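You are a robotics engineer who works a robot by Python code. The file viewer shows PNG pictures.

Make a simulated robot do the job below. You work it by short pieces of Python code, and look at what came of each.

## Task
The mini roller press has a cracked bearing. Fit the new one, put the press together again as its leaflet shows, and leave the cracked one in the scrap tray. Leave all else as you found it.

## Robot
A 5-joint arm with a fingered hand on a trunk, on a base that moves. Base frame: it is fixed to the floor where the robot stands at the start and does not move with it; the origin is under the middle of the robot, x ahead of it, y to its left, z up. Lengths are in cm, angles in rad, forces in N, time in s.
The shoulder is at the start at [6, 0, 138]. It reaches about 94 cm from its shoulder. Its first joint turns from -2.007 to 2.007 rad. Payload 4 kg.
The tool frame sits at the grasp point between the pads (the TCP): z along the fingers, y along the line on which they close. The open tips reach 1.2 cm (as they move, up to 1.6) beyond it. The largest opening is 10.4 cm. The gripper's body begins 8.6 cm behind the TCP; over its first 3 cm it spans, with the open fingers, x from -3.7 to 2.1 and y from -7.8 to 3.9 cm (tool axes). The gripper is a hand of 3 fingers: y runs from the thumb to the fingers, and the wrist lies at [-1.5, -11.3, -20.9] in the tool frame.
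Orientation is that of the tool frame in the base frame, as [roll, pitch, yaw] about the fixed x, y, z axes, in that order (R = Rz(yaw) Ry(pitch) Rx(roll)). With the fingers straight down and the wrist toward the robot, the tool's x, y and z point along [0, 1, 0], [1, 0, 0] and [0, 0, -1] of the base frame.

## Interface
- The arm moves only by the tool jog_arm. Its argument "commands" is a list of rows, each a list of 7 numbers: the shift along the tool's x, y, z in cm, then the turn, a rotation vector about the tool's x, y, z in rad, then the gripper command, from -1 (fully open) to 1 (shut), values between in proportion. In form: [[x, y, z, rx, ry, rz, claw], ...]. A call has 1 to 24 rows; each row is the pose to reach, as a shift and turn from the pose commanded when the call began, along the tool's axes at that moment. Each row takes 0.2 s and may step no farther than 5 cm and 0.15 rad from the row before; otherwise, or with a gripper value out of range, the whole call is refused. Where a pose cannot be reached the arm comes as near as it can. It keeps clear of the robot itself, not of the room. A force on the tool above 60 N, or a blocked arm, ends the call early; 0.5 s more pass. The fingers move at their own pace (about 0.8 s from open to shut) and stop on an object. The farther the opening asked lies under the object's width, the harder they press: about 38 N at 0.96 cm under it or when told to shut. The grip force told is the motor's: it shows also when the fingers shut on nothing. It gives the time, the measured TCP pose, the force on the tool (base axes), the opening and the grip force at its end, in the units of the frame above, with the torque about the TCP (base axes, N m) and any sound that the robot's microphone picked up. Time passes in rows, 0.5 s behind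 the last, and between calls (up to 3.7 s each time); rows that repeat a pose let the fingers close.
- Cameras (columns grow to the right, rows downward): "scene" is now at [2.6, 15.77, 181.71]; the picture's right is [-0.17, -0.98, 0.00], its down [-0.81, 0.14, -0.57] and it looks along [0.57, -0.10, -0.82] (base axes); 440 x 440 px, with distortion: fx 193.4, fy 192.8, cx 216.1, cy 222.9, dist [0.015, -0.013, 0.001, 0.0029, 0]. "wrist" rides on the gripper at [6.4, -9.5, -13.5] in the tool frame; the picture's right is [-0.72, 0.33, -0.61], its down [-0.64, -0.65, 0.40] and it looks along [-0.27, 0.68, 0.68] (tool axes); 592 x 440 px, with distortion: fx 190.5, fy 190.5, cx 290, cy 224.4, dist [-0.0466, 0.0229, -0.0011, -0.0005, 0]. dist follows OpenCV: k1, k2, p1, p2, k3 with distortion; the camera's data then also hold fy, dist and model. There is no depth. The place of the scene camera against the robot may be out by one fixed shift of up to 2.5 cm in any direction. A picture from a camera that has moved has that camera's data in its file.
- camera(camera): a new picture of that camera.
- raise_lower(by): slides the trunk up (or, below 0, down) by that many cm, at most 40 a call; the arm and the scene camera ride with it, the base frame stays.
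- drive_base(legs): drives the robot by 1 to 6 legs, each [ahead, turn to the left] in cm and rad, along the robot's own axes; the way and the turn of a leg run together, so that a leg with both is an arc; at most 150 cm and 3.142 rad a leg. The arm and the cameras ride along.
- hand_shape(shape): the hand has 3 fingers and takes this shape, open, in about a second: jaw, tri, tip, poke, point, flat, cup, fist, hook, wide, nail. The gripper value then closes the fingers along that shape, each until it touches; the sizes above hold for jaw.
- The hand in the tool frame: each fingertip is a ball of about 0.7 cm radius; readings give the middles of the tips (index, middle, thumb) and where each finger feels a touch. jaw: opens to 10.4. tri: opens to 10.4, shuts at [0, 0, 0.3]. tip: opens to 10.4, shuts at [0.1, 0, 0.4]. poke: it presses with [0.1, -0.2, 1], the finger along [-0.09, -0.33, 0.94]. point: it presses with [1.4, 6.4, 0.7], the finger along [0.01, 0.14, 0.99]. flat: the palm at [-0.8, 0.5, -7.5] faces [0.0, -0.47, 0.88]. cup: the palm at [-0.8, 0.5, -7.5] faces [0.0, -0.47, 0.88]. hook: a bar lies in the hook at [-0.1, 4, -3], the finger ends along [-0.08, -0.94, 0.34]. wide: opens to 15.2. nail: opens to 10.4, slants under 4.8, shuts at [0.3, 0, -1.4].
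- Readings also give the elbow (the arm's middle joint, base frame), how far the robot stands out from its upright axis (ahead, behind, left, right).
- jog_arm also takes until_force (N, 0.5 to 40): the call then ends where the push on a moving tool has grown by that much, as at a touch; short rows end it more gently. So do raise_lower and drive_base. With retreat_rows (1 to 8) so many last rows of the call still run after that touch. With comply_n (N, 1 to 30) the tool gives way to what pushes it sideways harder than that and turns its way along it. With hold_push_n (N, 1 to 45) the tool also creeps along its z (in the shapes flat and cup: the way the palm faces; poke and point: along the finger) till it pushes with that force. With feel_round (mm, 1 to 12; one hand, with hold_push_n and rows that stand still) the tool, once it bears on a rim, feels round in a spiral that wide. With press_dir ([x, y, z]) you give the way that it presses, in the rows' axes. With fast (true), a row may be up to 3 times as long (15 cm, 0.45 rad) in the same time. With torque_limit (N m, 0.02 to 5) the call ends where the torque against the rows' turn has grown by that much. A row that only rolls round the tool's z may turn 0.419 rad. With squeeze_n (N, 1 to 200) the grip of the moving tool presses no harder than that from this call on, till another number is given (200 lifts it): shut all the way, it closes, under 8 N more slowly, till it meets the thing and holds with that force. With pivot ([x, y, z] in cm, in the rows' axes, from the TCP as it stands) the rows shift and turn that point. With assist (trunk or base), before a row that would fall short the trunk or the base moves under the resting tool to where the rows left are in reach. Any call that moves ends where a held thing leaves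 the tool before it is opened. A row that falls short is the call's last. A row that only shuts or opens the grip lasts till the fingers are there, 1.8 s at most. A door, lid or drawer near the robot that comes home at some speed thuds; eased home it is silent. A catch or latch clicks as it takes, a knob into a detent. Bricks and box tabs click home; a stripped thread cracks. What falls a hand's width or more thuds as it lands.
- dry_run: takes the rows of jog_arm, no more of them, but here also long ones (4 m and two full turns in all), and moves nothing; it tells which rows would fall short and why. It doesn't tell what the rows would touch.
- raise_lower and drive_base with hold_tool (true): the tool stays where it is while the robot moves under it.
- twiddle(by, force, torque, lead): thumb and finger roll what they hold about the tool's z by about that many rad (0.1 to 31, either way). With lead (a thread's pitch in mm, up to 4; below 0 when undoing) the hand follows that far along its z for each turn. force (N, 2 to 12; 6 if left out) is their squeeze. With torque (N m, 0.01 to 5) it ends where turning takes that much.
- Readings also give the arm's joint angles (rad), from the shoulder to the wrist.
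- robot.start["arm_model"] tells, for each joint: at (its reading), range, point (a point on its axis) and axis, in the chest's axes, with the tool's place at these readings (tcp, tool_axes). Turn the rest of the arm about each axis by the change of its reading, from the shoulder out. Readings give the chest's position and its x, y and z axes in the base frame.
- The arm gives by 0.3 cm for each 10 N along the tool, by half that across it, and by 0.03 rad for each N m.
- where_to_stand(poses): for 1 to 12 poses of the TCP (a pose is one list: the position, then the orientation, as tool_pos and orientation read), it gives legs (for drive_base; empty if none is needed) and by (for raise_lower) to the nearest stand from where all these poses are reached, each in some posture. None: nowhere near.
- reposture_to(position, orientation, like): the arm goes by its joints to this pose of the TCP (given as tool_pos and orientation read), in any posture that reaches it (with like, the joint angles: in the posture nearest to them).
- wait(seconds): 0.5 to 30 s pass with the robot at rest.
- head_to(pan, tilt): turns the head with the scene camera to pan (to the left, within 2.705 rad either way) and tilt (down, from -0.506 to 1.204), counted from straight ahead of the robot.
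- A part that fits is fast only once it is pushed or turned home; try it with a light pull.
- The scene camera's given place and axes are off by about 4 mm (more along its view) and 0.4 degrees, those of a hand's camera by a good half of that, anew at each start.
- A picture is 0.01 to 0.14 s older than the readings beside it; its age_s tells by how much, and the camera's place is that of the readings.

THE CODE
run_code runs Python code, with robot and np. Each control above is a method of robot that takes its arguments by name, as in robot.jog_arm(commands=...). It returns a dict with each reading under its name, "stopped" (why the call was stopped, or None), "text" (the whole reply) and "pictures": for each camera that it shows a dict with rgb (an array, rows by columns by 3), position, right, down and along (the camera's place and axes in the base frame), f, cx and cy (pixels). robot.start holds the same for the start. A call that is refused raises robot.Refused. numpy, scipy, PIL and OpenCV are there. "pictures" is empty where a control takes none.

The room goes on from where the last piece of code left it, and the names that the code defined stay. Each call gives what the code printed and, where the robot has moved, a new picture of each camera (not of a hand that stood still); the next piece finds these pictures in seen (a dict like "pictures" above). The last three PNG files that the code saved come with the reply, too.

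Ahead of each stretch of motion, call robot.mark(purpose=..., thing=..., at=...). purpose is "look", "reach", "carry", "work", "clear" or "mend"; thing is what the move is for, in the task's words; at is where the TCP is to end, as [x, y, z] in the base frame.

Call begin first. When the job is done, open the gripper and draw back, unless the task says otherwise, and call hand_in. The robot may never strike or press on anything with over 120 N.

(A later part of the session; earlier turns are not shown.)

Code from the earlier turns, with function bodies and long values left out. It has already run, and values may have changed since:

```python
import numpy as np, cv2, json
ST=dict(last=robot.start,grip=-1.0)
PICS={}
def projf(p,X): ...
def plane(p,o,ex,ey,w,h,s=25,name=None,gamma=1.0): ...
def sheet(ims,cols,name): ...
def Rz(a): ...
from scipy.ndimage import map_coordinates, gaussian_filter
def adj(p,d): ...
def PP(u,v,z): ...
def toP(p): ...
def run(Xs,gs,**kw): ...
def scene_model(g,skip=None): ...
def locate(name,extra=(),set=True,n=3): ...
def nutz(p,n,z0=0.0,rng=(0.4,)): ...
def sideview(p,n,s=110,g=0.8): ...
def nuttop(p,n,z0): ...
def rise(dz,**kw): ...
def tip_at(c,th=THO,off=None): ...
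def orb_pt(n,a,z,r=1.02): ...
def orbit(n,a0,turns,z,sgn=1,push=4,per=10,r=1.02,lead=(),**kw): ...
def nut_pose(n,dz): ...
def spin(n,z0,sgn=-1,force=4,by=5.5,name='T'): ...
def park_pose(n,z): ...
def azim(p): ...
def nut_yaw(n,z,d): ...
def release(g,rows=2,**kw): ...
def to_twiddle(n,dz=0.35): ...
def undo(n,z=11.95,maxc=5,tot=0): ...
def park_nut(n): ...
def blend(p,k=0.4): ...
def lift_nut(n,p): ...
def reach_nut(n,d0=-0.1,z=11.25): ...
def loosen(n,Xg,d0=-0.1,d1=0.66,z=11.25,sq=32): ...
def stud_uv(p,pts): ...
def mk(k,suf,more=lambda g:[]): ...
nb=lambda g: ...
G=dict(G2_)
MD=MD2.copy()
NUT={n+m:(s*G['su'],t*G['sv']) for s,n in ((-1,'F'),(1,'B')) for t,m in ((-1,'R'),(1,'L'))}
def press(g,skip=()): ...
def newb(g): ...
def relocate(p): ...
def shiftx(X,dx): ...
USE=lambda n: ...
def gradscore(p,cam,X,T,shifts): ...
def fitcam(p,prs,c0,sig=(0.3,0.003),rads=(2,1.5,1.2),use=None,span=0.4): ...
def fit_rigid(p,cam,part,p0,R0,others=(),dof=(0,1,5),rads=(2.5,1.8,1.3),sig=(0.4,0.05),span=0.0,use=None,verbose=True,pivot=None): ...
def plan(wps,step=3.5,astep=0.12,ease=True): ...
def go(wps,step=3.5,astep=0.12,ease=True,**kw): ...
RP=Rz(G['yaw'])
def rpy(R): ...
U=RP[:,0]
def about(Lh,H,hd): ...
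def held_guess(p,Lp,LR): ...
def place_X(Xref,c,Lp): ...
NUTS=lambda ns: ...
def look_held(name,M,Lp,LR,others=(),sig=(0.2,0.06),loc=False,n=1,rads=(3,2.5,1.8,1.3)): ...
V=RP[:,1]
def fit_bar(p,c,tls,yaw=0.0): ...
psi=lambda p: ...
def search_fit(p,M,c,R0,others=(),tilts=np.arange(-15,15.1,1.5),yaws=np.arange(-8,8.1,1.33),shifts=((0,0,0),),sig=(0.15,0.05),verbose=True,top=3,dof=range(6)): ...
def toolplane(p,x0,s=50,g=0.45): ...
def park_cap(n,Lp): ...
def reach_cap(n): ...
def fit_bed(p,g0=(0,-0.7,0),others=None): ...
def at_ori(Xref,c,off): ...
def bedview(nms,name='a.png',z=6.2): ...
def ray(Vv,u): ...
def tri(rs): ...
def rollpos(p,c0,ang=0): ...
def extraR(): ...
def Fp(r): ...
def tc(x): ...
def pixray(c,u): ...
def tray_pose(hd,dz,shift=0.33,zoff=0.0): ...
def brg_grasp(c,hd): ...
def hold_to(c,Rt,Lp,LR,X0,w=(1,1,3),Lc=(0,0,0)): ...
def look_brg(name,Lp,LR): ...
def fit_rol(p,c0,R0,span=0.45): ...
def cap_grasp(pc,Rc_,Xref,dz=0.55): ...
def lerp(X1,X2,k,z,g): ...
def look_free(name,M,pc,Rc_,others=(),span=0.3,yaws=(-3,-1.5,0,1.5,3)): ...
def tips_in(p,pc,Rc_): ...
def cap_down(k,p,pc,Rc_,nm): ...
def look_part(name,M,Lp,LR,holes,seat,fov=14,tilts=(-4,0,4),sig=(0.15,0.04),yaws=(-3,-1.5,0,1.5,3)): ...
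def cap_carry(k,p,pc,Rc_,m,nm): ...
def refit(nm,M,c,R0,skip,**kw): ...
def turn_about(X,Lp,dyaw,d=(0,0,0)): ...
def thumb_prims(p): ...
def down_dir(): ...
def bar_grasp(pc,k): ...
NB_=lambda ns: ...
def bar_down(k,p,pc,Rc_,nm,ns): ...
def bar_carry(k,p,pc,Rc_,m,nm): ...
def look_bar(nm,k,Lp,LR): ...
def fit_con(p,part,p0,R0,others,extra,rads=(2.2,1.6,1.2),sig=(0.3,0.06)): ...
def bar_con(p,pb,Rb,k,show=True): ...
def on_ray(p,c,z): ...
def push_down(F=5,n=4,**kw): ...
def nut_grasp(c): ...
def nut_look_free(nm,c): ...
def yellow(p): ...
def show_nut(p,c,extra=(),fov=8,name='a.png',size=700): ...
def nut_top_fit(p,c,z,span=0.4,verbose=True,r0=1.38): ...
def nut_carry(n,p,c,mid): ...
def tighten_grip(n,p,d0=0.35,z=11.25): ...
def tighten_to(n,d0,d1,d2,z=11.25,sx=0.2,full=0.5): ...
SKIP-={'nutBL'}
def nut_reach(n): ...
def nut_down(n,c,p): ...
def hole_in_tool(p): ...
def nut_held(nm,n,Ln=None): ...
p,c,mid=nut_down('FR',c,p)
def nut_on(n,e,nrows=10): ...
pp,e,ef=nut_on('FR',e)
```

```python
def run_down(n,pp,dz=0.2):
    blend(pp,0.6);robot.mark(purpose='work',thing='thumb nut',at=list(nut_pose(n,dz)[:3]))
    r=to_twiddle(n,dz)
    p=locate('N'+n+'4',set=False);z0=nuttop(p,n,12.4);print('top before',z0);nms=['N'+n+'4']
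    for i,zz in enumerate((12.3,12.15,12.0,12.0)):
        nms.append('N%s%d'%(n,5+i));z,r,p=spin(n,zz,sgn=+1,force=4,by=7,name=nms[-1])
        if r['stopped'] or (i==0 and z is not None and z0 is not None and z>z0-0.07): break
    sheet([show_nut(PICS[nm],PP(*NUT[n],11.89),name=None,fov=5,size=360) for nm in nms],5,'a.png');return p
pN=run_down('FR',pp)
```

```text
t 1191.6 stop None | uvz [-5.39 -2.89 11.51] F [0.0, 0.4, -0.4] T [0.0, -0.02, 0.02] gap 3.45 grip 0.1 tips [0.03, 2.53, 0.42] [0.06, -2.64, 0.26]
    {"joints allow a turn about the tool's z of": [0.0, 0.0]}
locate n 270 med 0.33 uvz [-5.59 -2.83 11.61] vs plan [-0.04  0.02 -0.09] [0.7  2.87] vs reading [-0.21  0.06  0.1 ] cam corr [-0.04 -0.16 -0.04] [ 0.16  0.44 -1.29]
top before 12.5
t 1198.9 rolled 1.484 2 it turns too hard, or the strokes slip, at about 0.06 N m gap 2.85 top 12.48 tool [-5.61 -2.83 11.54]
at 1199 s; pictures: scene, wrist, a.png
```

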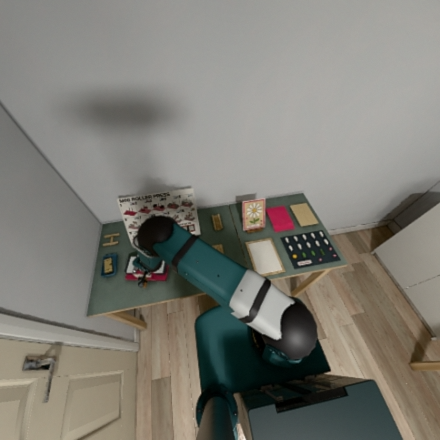

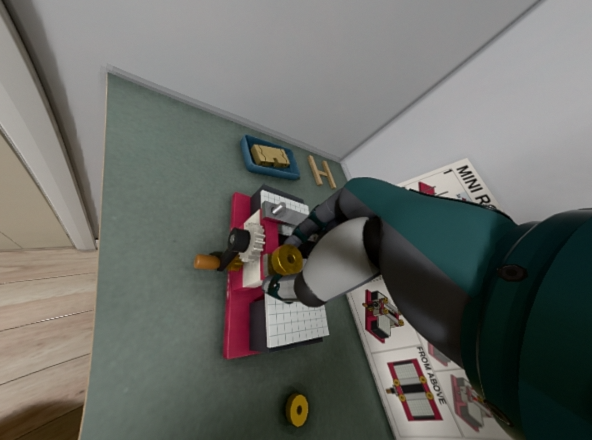

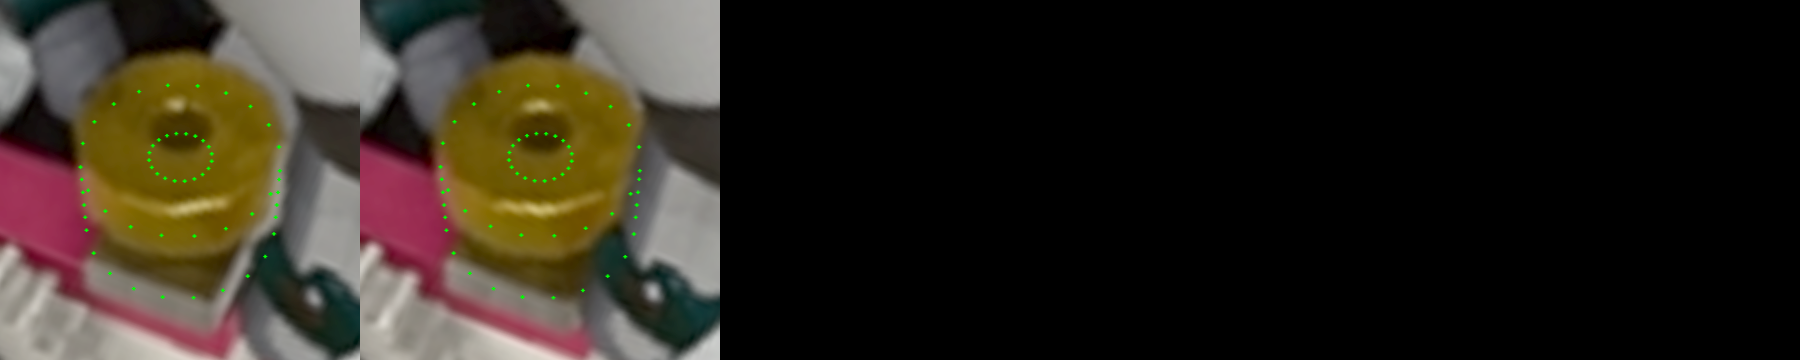

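```python
blend(pN,0.7)
X=nut_pose('FR',0.45);r=run([X,X],[0.3,0.3])
z,r,pN=spin('FR',12.3,sgn=+1,force=4,by=7,name='NFR6')
if not r['stopped'] and z<12.42:
    z,r,pN=spin('FR',12.15,sgn=+1,force=4,by=7,name='NFR7')
sheet([show_nut(PICS[nm],PP(*NUT['FR'],11.89),name=None,fov=5,size=360) for nm in ('NFR5','NFR6','NFR7') if nm in PICS],3,'a.png')
```

```text
t 1199.8 stop None | uvz [-5.39 -2.95 11.91] F [-0.5, 0.0, 0.8] T [-0.01, 0.01, -0.03] gap 3.54 grip 0.0 tips [0.02, 2.49, 0.34] [-0.02, -2.58, 0.28]
    {"joints allow a turn about the tool's z of": [0.0, 0.0]}
t 1224.5 rolled 6.999 11 None gap 2.85 top 12.26 tool [-5.51 -2.97 11.93]
t 1248.9 rolled 6.999 11 None gap 2.64 top 12.11 tool [-5.5  -2.98 11.95]
at 1249 s; pictures: scene, wrist, a.png
```

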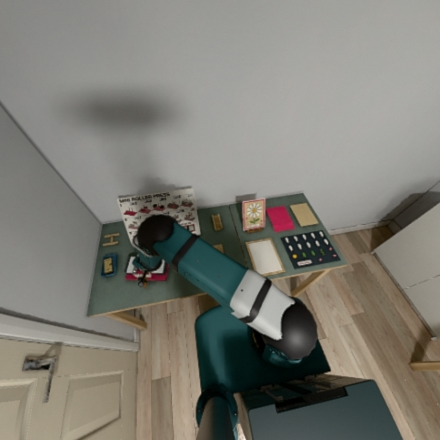

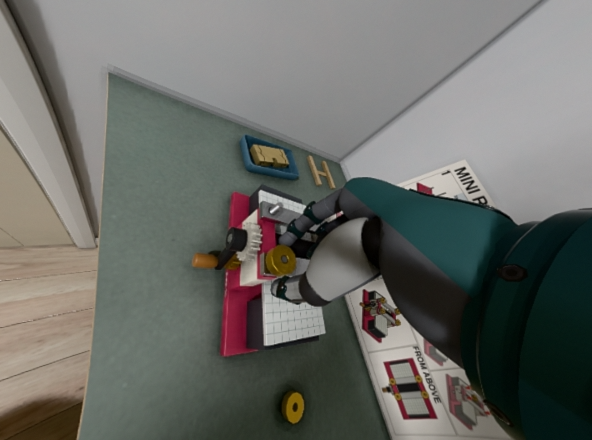

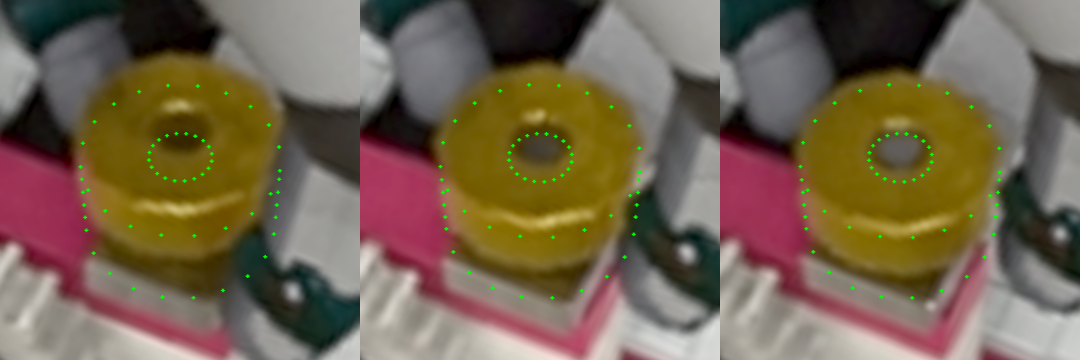

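```python
def finish_nut(n,pN,k0=8):
    blend(pN,0.7);X=nut_pose(n,0.2);r=run([X,X],[0.3,0.3]);nms=[]
    for i in range(2):
        nms.append('N%s%d'%(n,k0+i));z,r,pN=spin(n,12.0,sgn=+1,force=4,by=7,name=nms[-1])
        if r['stopped']: break
    sheet([show_nut(PICS[nm],PP(*NUT[n],11.89),name=None,fov=5,size=420) for nm in nms],2,'a.png');return pN
pN=finish_nut('FR',pN)
```

```text
t 1249.7 stop None | uvz [-5.47 -2.89 11.67] F [0.6, 0.3, 0.9] T [0.0, 0.0, -0.01] gap 3.53 grip 0.1 tips [0.1, 2.5, 0.37] [0.1, -2.56, 0.27]
    {"joints allow a turn about the tool's z of": [0.0, 0.0]}
t 1266.7 rolled 4.363 7 it turns too hard, or the strokes slip, at about 0.22 N m gap 3.15 top 11.98 tool [-5.6  -2.86 11.68]
at 1267 s; pictures: scene, wrist, a.png
```

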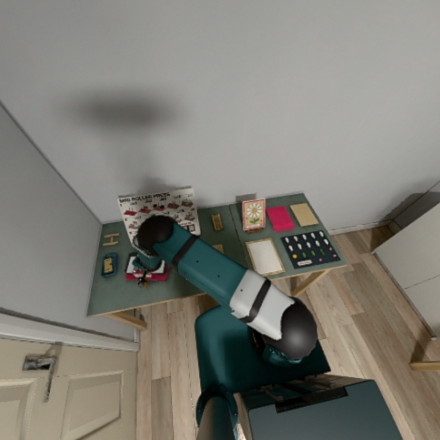

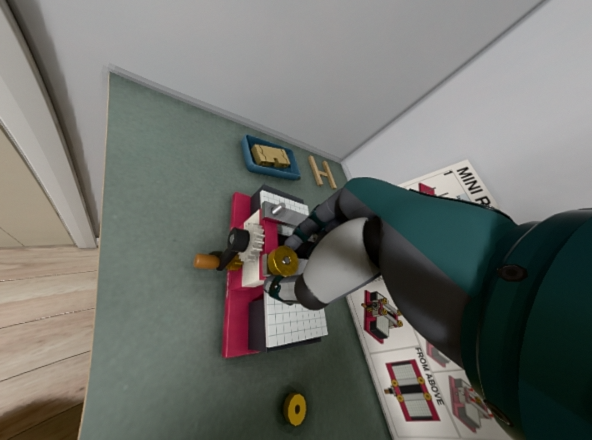

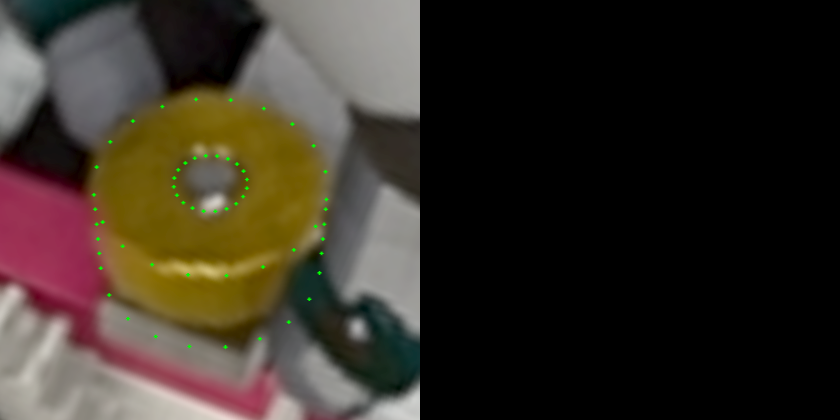

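```python
SKIP-={'nutFR'};blend(pN,0.6);ST['grip']=0.4
p,c=nut_reach('BR')
p,c,mid=nut_down('BR',c,p)
```

```text
t 1269.7 stop None | uvz [  0.68 -23.57   3.19] F [-0.4, -0.5, 0.3] T [0.0, -0.01, 0.0] gap 4.07 grip 0.0 tips [0.07, 2.77, 0.37] [0.02, -2.74, 0.4]
    {"joints allow a turn about the tool's z of": [0.0, 0.0]}
top [ 61.52 -25.52  81.55] n 49 med 0.010
moved [0.03 0.03] reading - plan [ 0.15  0.1  -0.11]
t 1271.1 stop None | uvz [  1.75 -23.14   1.45] F [0.5, 0.1, 0.1] T [0.01, 0.01, 0.04] gap 4.07 grip 0.0 tips [0.07, 2.77, 0.37] [0.02, -2.74, 0.4]
    {"joints allow a turn about the tool's z of": [0.0, 0.0]}
top [ 61.45 -25.51  81.55] n 42 med 0.011
tips middle - nut top [ 0.24 -0.05 -0.35] in tool [ 0.07 -0.23 -0.35] reading - plan [ 0.17 -0.02  0.08]
at 1271 s; pictures: scene, wrist, a.png
```

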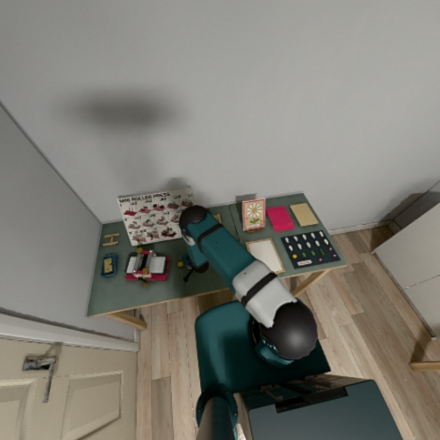

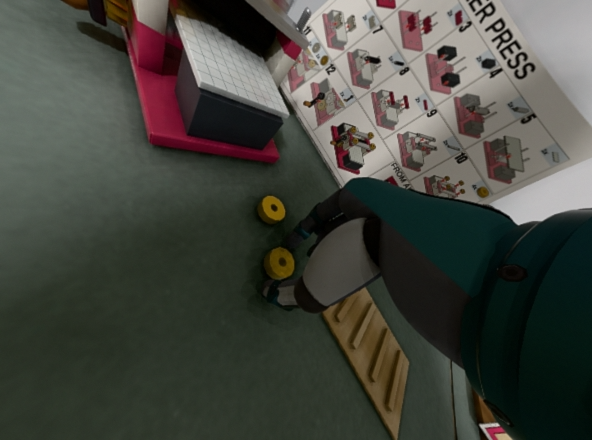

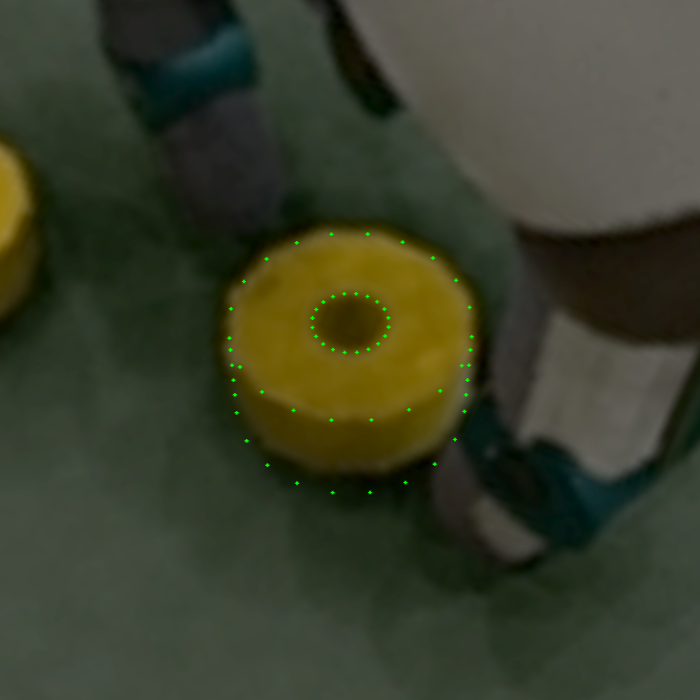

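```python
pp,e,ef,Ln=nut_carry('BR',p,c,mid)
```

```text
t 1271.6 stop None | uvz [  1.47 -23.33   1.35] F [0.9, 0.5, 1.0] T [0.02, 0.02, -0.01] gap 4.07 grip 0.1 tips [0.07, 2.77, 0.37] [0.02, -2.74, 0.4]
    {"joints allow a turn about the tool's z of": [0.0, 0.0]}
t 1273.1 stop None | uvz [  1.48 -23.32   1.34] F [-0.3, -1.0, 0.5] T [-0.06, -0.04, -0.01] gap 1.92 grip 6.7 tips [0.0, 1.64, 0.37] [-0.07, -1.85, 0.27]
    {'mean force': [-0.15, -0.01, -0.06], 'touch': [[-0.01, 1.23, 0.43], None, [0.06, -1.42, 0.3]], "joints allow a turn about the tool's z of": [0.0, 0.0]}
t 1273.8 stop None | uvz [  1.49 -23.31   1.34] F [0.8, 0.2, 0.4] T [0.01, 0.02, 0.02] gap 1.96 grip 7.4 tips [0.0, 1.73, 0.38] [-0.07, -1.85, 0.27]
    {'mean force': [0.15, -0.02, -0.2], 'touch': [[-0.04, 1.2, 0.39], None, [-0.01, -1.44, 0.28]], "joints allow a turn about the tool's z of": [0.0, 0.0]}
t 1276.6 stop None | uvz [ 5.99 -3.1  14.09] F [0.5, -0.2, 0.3] T [0.01, 0.01, 0.04] gap 1.97 grip 7.1 tips [0.0, 1.73, 0.38] [-0.07, -1.85, 0.27]
    {'touch': [[0.02, 1.14, 0.32], None, [0.04, -1.37, 0.28]], "joints allow a turn about the tool's z of": [0.0, 0.0]}
t 1277.0 stop None | uvz [ 5.97 -3.11 14.11] F [0.7, -0.1, -1.1] T [0.03, 0.0, 0.01] gap 1.98 grip 6.6 tips [0.0, 1.73, 0.38] [0.13, -1.92, 0.3]
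    {'mean force': [0.4, 0.54, -0.84], 'touch': [[0.09, 1.2, 0.45], None, [0.09, -1.42, 0.31]], "joints allow a turn about the tool's z of": [0.0, 0.0]}
locate n 433 med 0.40 uvz [ 5.76 -2.91 14.08] vs plan [-0.02  0.03  0.08] [-3.59 -0.84] vs reading [-0.21  0.2  -0.03] cam corr [-0.31 -0.13 -0.07] [-0.22  5.49 -2.  ]
hole in tool [ 0.03 -0.1   0.18] error [ 0.1  -0.07 13.9 ] by fingers alone [ 0.12 -0.09 14.08]
at 1277 s; pictures: scene, wrist, a.png
```

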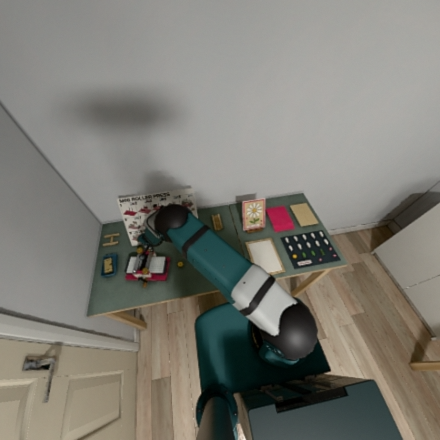

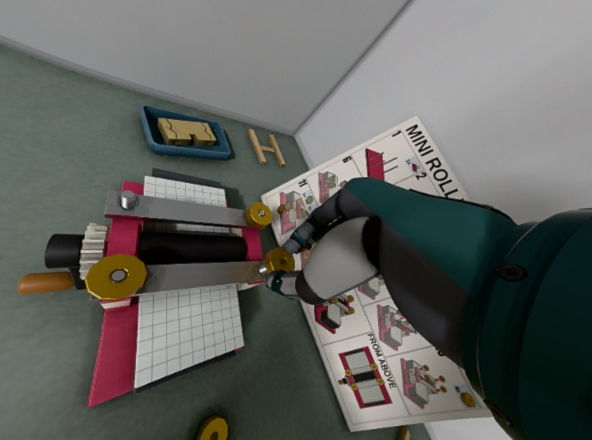

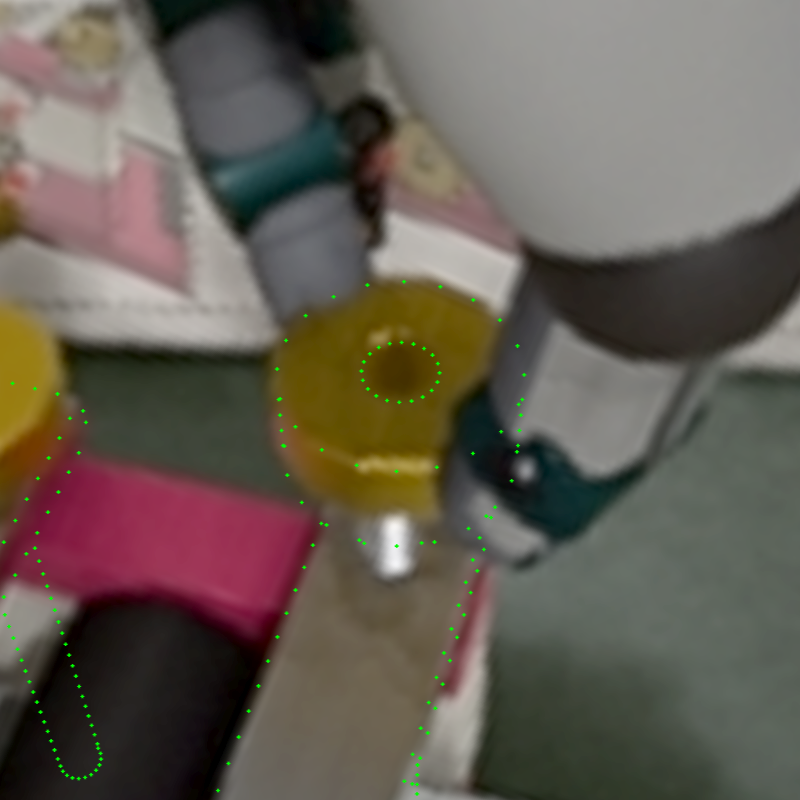

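```python
pp,e,ef=nut_on('BR',e+[0,0.03,0])
```

```text
t 1278.0 stop None | uvz [ 5.86 -2.91 13.83] F [-1.5, -0.5, -0.8] T [0.04, 0.0, 0.0] gap 2.08 grip 6.5 tips [0.0, 1.73, 0.38] [0.13, -1.92, 0.3]
    {'touch': [[0.1, 1.2, 0.48], None, [0.1, -1.38, 0.28]], "joints allow a turn about the tool's z of": [0.0, 0.0]}
t 1280.5 stop None | uvz [ 5.87 -2.84 13.37] F [-0.1, -0.1, 3.1] T [-0.03, 0.04, 0.0] gap 2.08 grip 7.1 tips [0.0, 1.73, 0.38] [0.13, -1.92, 0.3]
    {'mean force': [0.26, 0.57, 1.68], 'touch': [[0.03, 1.17, 0.4], None, [0.1, -1.37, 0.29]], "joints allow a turn about the tool's z of": [0.0, 0.0]}
[-0.09  0.62  1.68]
locate n 419 med 0.36 uvz [ 5.71 -2.67 13.35] vs plan [-0.16  0.17 -0.02] [4.21 2.88] vs reading [-0.16  0.17 -0.02] cam corr [-0.07 -0.17 -0.14] [-1.34 -1.81 -0.64]
hole in tool [ 0.11 -0.1   0.04] error [-0.03  0.23 13.31] by fingers alone [ 0.06  0.15 13.35]
at 1282 s; pictures: scene, wrist, a.png
```

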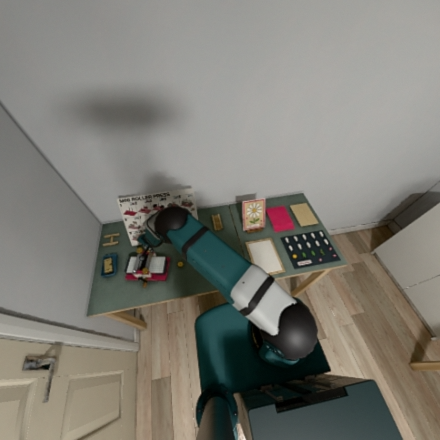

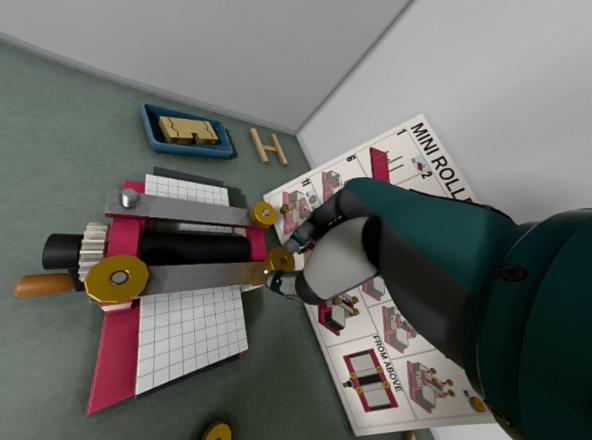

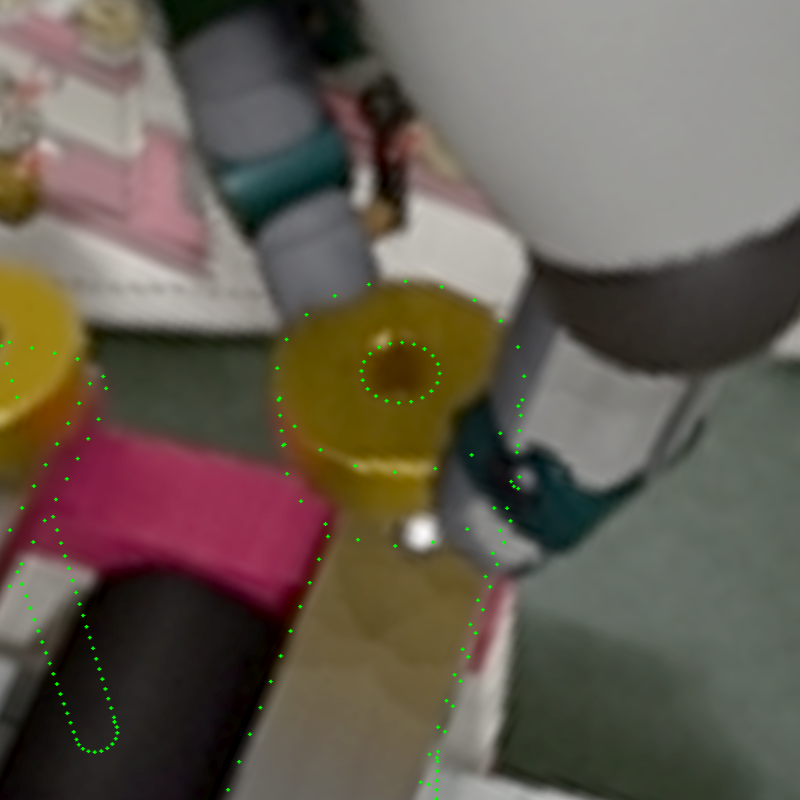

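```python
X0=ST['X']+np.r_[RP@np.array([0.02,-0.21,0.08]),0,0]
r=run([X0,X0],[1,1])
r=push_down(3,10)
pp,e,ef=nut_held('NBR3','BR')
```

```text
t 1287.0 stop None | uvz [ 5.81 -2.94 13.35] F [0.4, -0.3, -0.4] T [0.01, 0.02, 0.0] gap 1.92 grip 6.5 tips [0.0, 1.73, 0.38] [0.13, -1.92, 0.3]
    {'touch': [[0.15, 1.1, 0.42], None, [0.07, -1.37, 0.3]], "joints allow a turn about the tool's z of": [0.0, 0.0]}
t 1289.7 stop None | uvz [ 5.89 -3.07 12.42] F [0.5, 0.1, 1.7] T [0.02, -0.06, 0.03] gap 1.88 grip 6.6 tips [0.02, 1.73, 0.51] [0.13, -1.81, 0.29]
    {'mean force': [0.39, 0.0, 0.23], 'touch': [[0.06, 1.31, 0.53], None, [0.07, -1.4, 0.37]], "joints allow a turn about the tool's z of": [0.0, 0.0]}
[0.33 0.21 0.23]
locate n 403 med 0.35 uvz [ 5.69 -2.9  12.43] vs plan [-0.2   0.16  0.01] [3.82 3.04] vs reading [-0.2   0.16  0.01] cam corr [-0.1  -0.13  0.06] [-2.12 -1.3  -2.61]
hole in tool [ 0.06 -0.04  0.09] error [ 0.03  0.   12.34] by fingers alone [ 0.08 -0.04 12.43]
at 1291 s; pictures: scene, wrist, a.png
```

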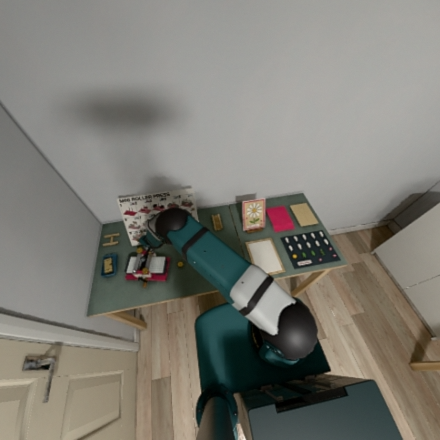

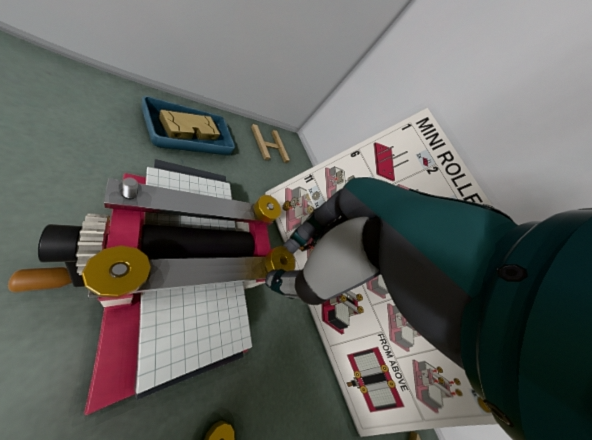

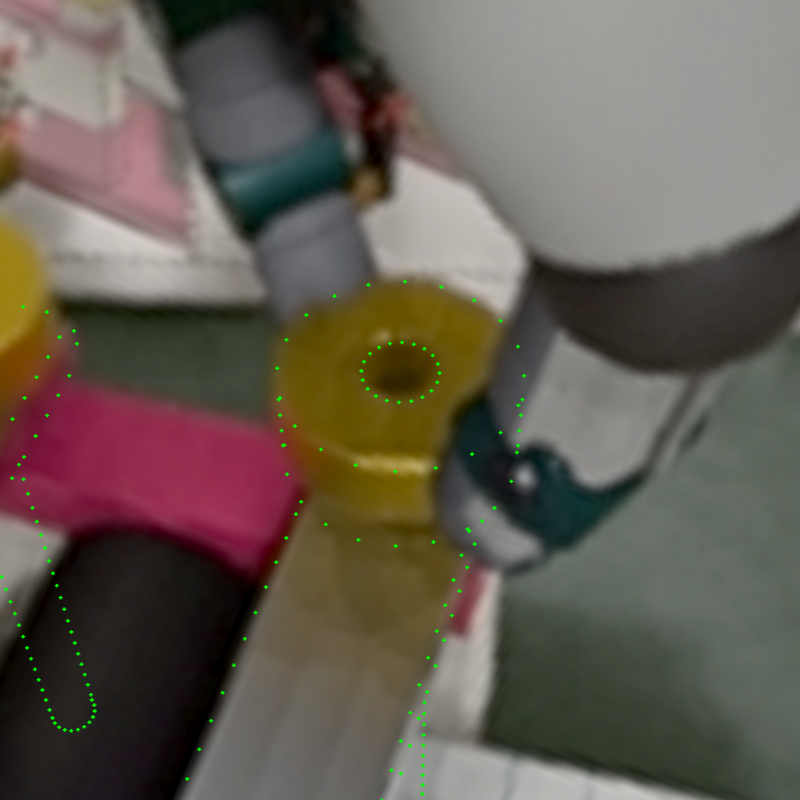

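```python
def run_down(n,pp,dz=0.45):
    blend(pp,0.7);robot.mark(purpose='work',thing='thumb nut',at=list(nut_pose(n,0.2)[:3]))
    r=to_twiddle(n,dz)
    p=locate('N'+n+'4',set=False);z0=nuttop(p,n,12.4);print('top before',z0)
    for i,zz in enumerate((12.3,12.15)):
        z,r,p=spin(n,zz,sgn=+1,force=4,by=7,name='N%s%d'%(n,5+i))
        if r['stopped'] or (z is not None and z0 is not None and z>z0-0.07): return p,False
        z0=z
    return p,True
pN,ok=run_down('BR',pp)
if ok: pN=finish_nut('BR',pN)
```

```text
t 1293.9 stop None | uvz [ 5.68 -2.97 11.91] F [-0.7, -0.1, 0.0] T [0.01, 0.02, 0.0] gap 3.62 grip 0.0 tips [0.01, 2.63, 0.41] [0.09, -2.74, 0.3]
    {"joints allow a turn about the tool's z of": [0.0, 0.0]}
locate n 405 med 0.38 uvz [ 5.62 -2.83 11.81] vs plan [ 0.01  0.03 -0.14] [-1.84  1.21] vs reading [-0.06  0.14 -0.1 ] cam corr [-0.19 -0.06  0.15] [ 1.    5.33 -3.34]
top before 12.48
t 1318.5 rolled 6.981 11 None gap 2.54 top 12.28 tool [ 5.62 -2.9  11.72]
t 1343.0 rolled 7.034 11 None gap 2.19 top 12.09 tool [ 5.55 -2.86 11.76]
t 1343.8 stop None | uvz [ 5.73 -2.97 11.58] F [-1.0, -0.1, -0.4] T [0.0, 0.01, 0.0] gap 3.67 grip 0.1 tips [0.02, 2.46, 0.42] [0.01, -2.57, 0.25]
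    {"joints allow a turn about the tool's z of": [0.0, 0.0]}
t 1364.7 rolled 6.231 9 it turns too hard, or the strokes slip, at about 0.16 N m gap 2.96 top 11.98 tool [ 5.67 -2.82 11.54]
at 1365 s; pictures: scene, wrist, a.png
```

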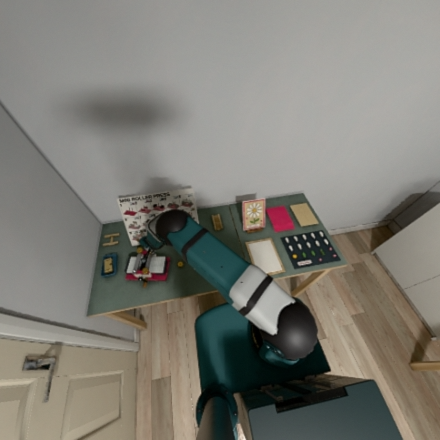

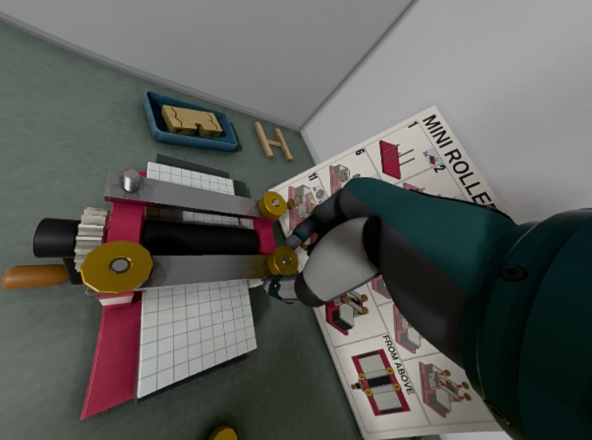

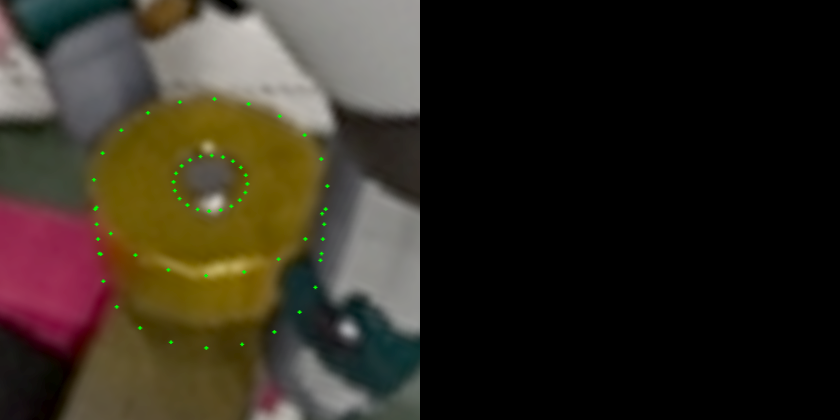

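```python
z,r,pN=spin('BR',12.0,sgn=+1,force=4,by=2.0,name='NBR10')
sheet([show_nut(PICS[nm],PP(*NUT['BR'],11.89),name=None,fov=4,size=500) for nm in ('NBR8','NBR10')],2,'a.png')
```

```text
t 1371.6 rolled 1.03 2 it turns too hard, or the strokes slip, at about 0.16 N m gap 3.08 top 11.98 tool [ 5.64 -2.85 11.53]
at 1372 s; pictures: scene, wrist, a.png
```

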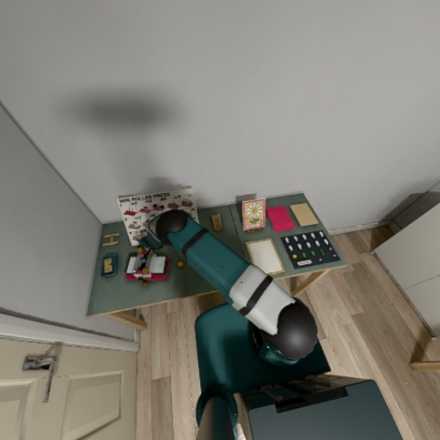

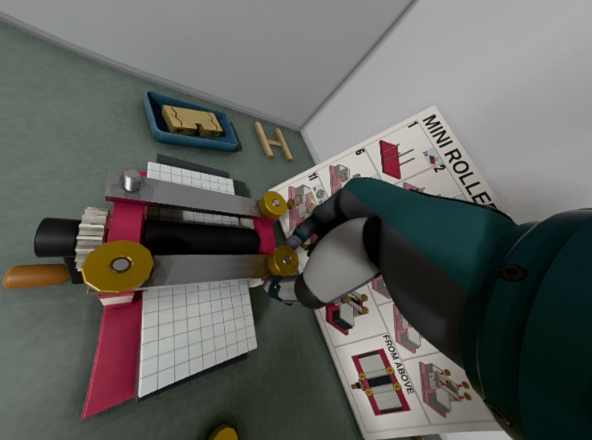

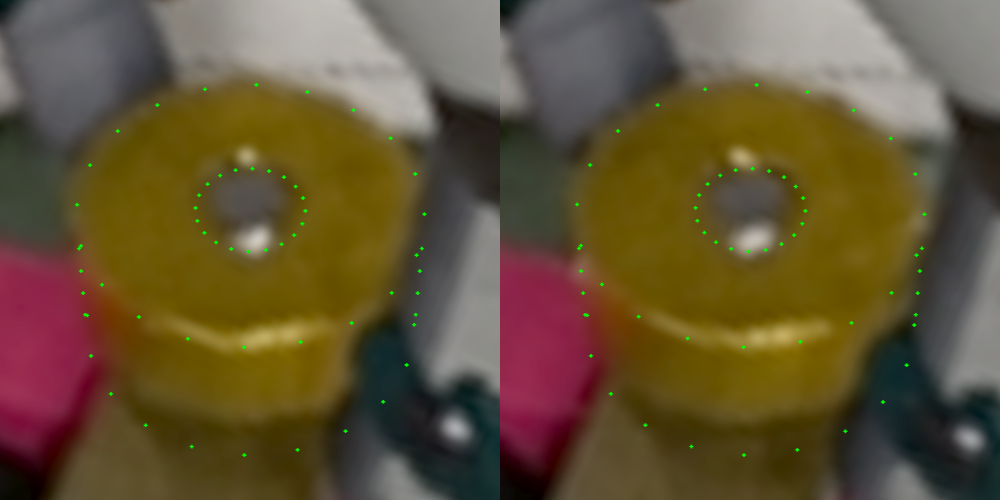

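```python
def nut_strip(p,n,z=11.93):
    an=np.radians(np.arange(0,360,1.0));rs=np.arange(1.0,1.7,0.0125);c=PP(*NUT[n],z)
    X=c+np.cos(an)[None,:,None]*rs[:,None,None]*U+np.sin(an)[None,:,None]*rs[:,None,None]*V
    uv=projf(p['cam'],X.reshape(-1,3)).reshape(len(rs),len(an),2).astype(np.float32)
    return cv2.remap(p['rgb'],uv[...,0],uv[...,1],cv2.INTER_CUBIC)
def nut_plane(p,n,z=11.93,s=110,lab=''):
    c=dict(p['cam']);c['rgb']=p['rgb'];im=plane(c,PP(NUT[n][0]+1.9,NUT[n][1]+1.9,z),-V,-U,3.8,3.8,s=s,gamma=0.8).copy();cv2.putText(im,lab,(4,14),0,.5,(255,255,255),1);return im
sheet([nut_plane(PICS[nm],'BL',lab=nm) for nm in ('NBL7','NBL8','NBL9','NBL12')]+[nut_plane(PICS[nm],'BR',lab=nm) for nm in ('NBR8','NBR10')]+[nut_plane(PICS[nm],'FR',lab=nm) for nm in ('NBR3','NBR10')],4,'a.png')
```

```text
at 1372 s; pictures: a.png
```

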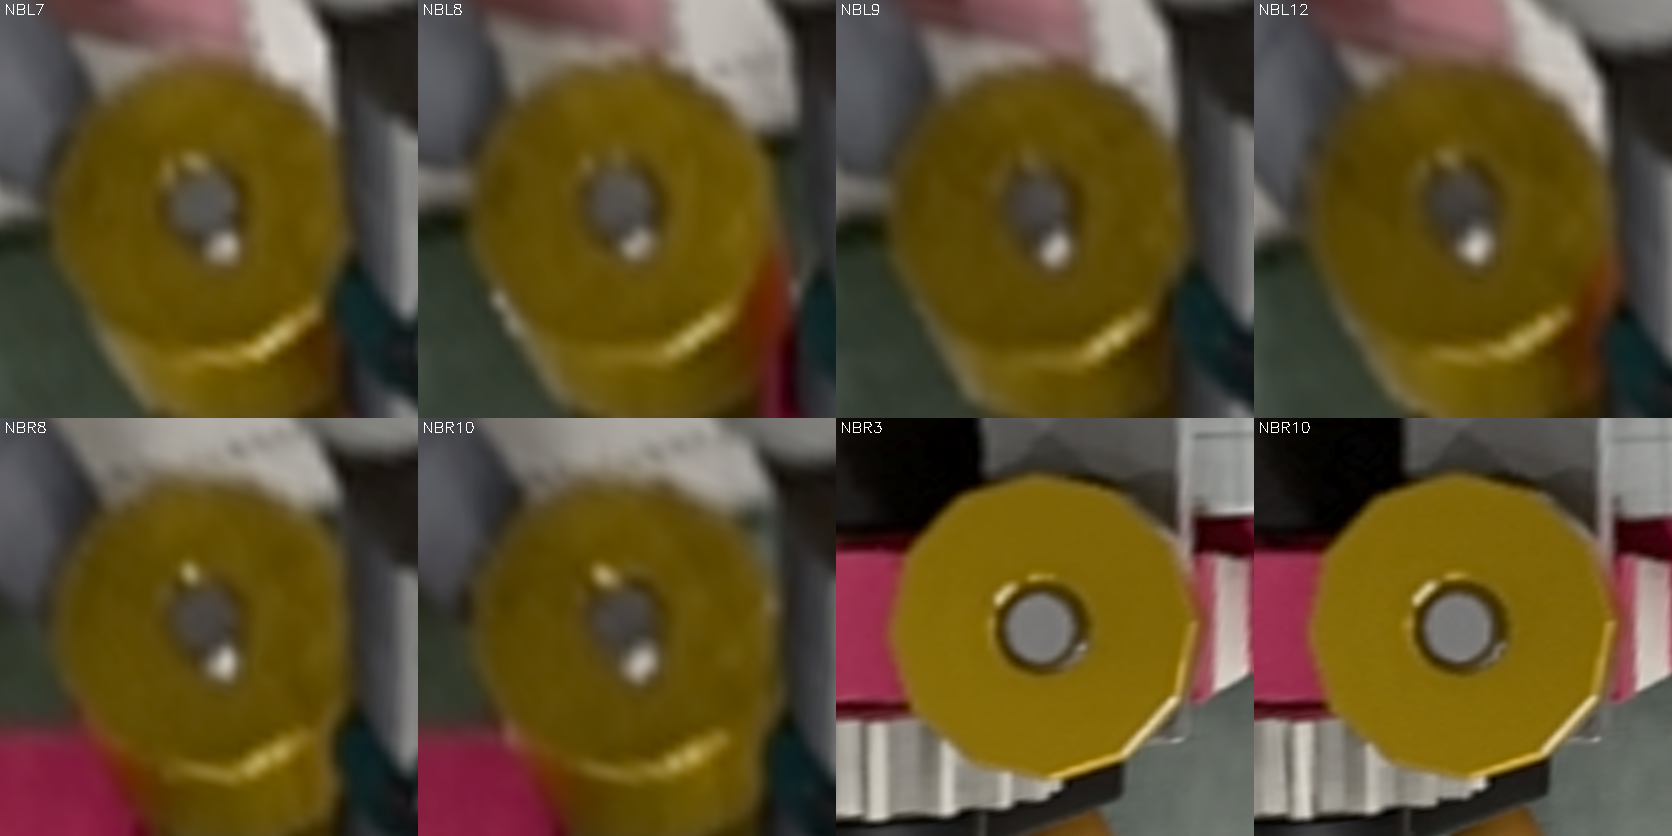

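```python
def old_plane(nm,n,z=11.93,s=110,old=True):
    p=dict(PICS[nm]);g={**G,'x':G['x0'],'y':G['y0'],'yaw':G['yaw0']} if old else G
    cam=fitcam(p,press(g,p.get('skip',set())),adj(p,MD))[0];c=dict(cam);c['rgb']=p['rgb'];Rg=Rz(g['yaw']);o=np.array([g['x'],g['y'],g['zt']])+Rg@np.array([NUT[n][0]+1.9,NUT[n][1]+1.9,z])
    im=plane(c,o,-Rg[:,1],-Rg[:,0],3.8,3.8,s=s,gamma=0.8).copy();cv2.putText(im,nm+' '+n,(4,14),0,.5,(255,255,255),1);return im
ims=[old_plane('C1','FR'),old_plane('B1','FR'),old_plane('C1','FL'),old_plane('C1','BR'),old_plane('C1','BL'),old_plane('B1','BR'),old_plane('GBR','BL'),nut_plane(PICS['NBR10'],'BL',lab='now BL')]
sheet(ims,4,'a.png')
```

```text
at 1372 s; pictures: a.png
```

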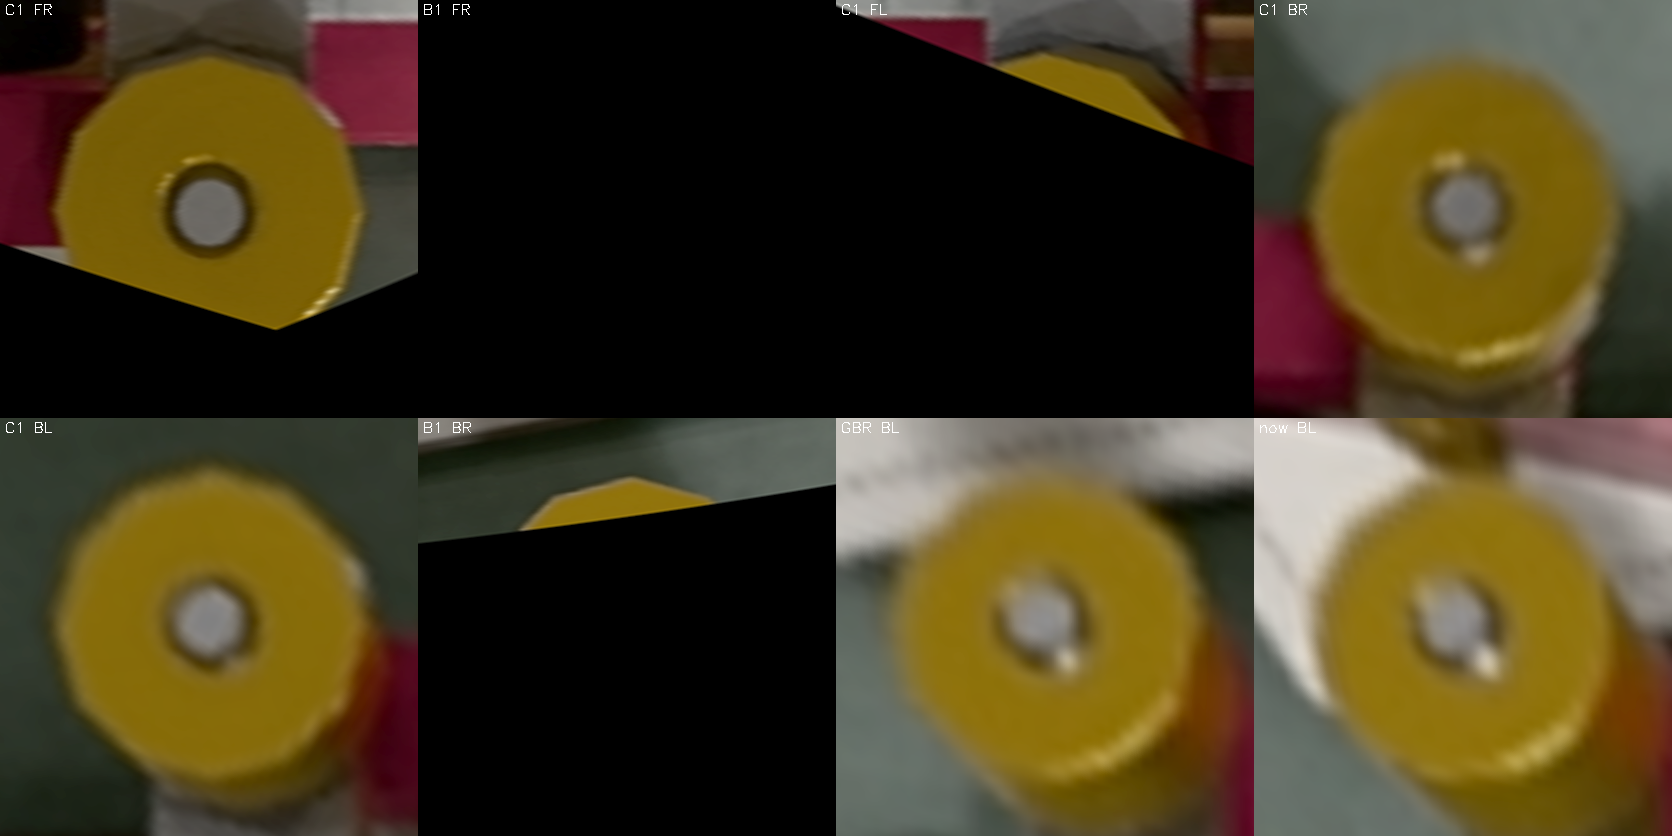

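```python
z,r,pN=spin('BR',12.0,sgn=+1,force=6,by=2.0,name='NBR11')
sheet([nut_plane(PICS[nm],'BR',lab=nm) for nm in ('NBR8','NBR10','NBR11')],3,'a.png')
```

```text
t 1378.6 rolled 0.925 2 it turns too hard, or the strokes slip, at about 0.22 N m gap 3.47 top 11.96 tool [ 5.67 -2.85 11.54]
at 1379 s; pictures: scene, wrist, a.png
```

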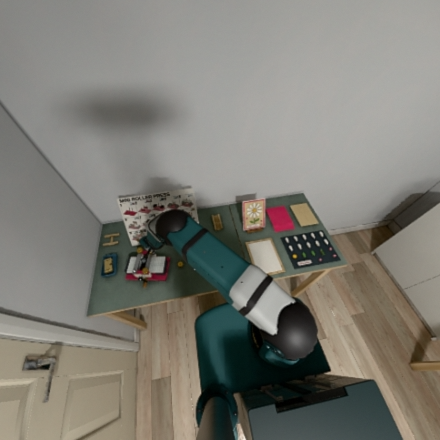

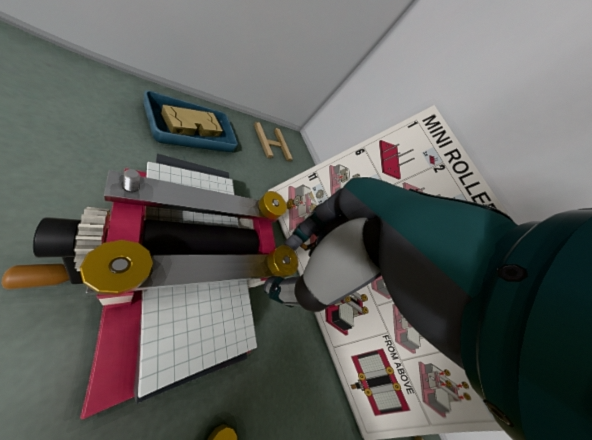

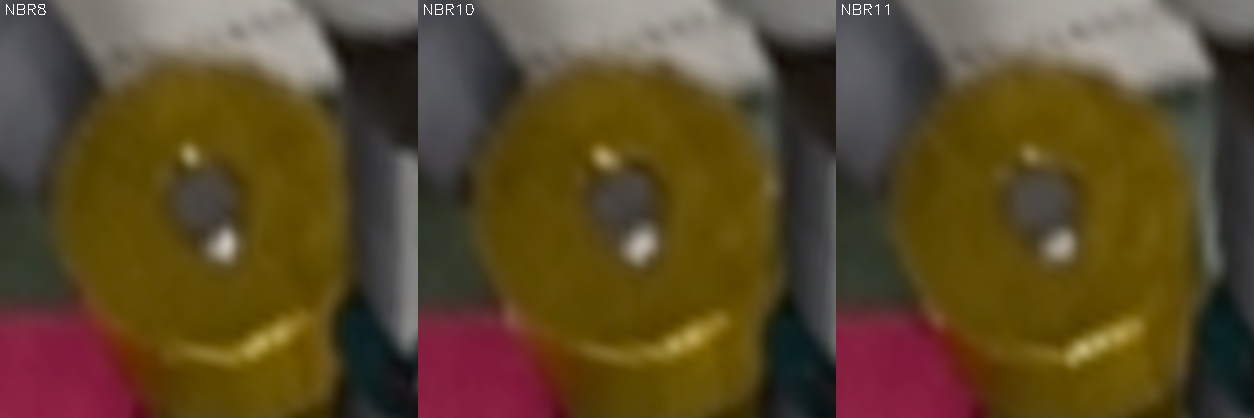

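```python
import inspect
SKIP-={'nutBR'};blend(pN,0.6);ST['grip']=0.4
p,c=nut_reach('FL')
```

```text
t 1381.2 stop None | uvz [  2.48 -18.58   3.33] F [0.7, 0.1, 0.3] T [0.0, 0.03, 0.0] gap 4.21 grip 0.0 tips [0.03, 2.73, 0.42] [0.05, -2.83, 0.26]
    {"joints allow a turn about the tool's z of": [0.0, 0.0]}
top [ 65.32 -21.55  81.55] n 55 med 0.010
moved [-0.2   0.19] reading - plan [0.07 0.1  0.04]
at 1381 s; pictures: scene, wrist, a.png
```

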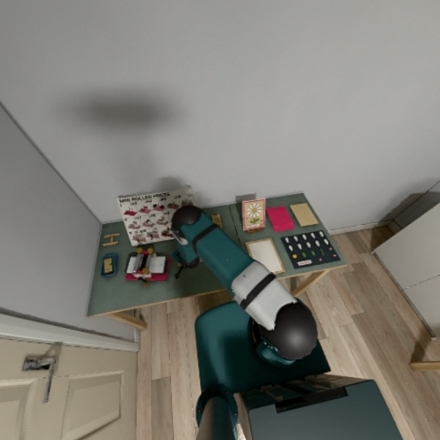

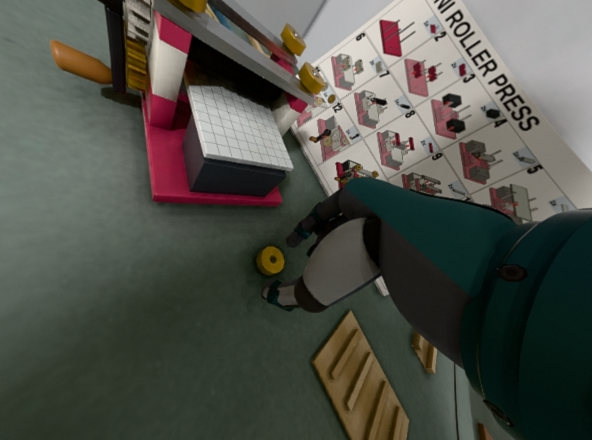

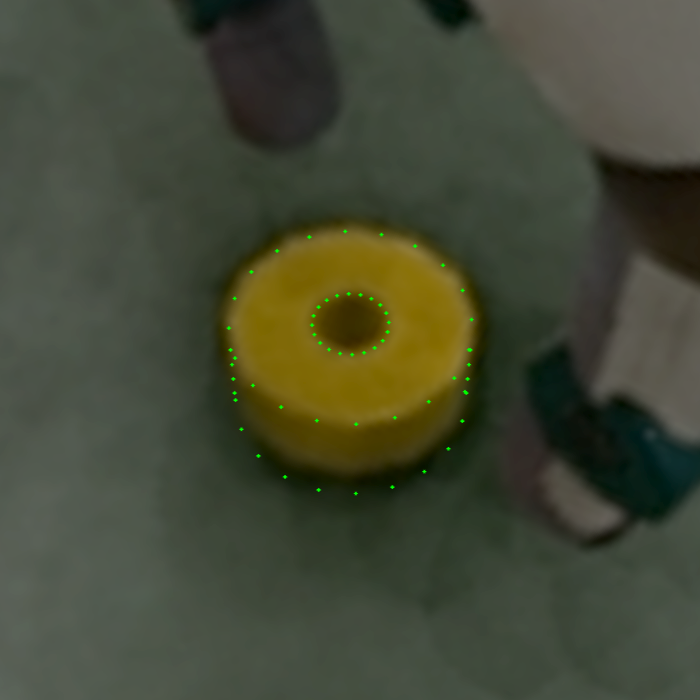

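```python
p,c,mid=nut_down('FL',c,p)
```

```text
t 1382.6 stop None | uvz [  2.7  -17.66   1.44] F [-0.5, 0.6, -0.6] T [0.02, 0.0, -0.03] gap 4.21 grip 0.1 tips [0.03, 2.73, 0.42] [0.05, -2.83, 0.26]
    {"joints allow a turn about the tool's z of": [0.0, 0.0]}
top [ 65.5  -21.45  81.55] n 43 med 0.009
tips middle - nut top [-0.2   0.16 -0.21] in tool [-0.2   0.17 -0.21] reading - plan [-0.01  0.27  0.17]
at 1383 s; pictures: scene, wrist, a.png
```

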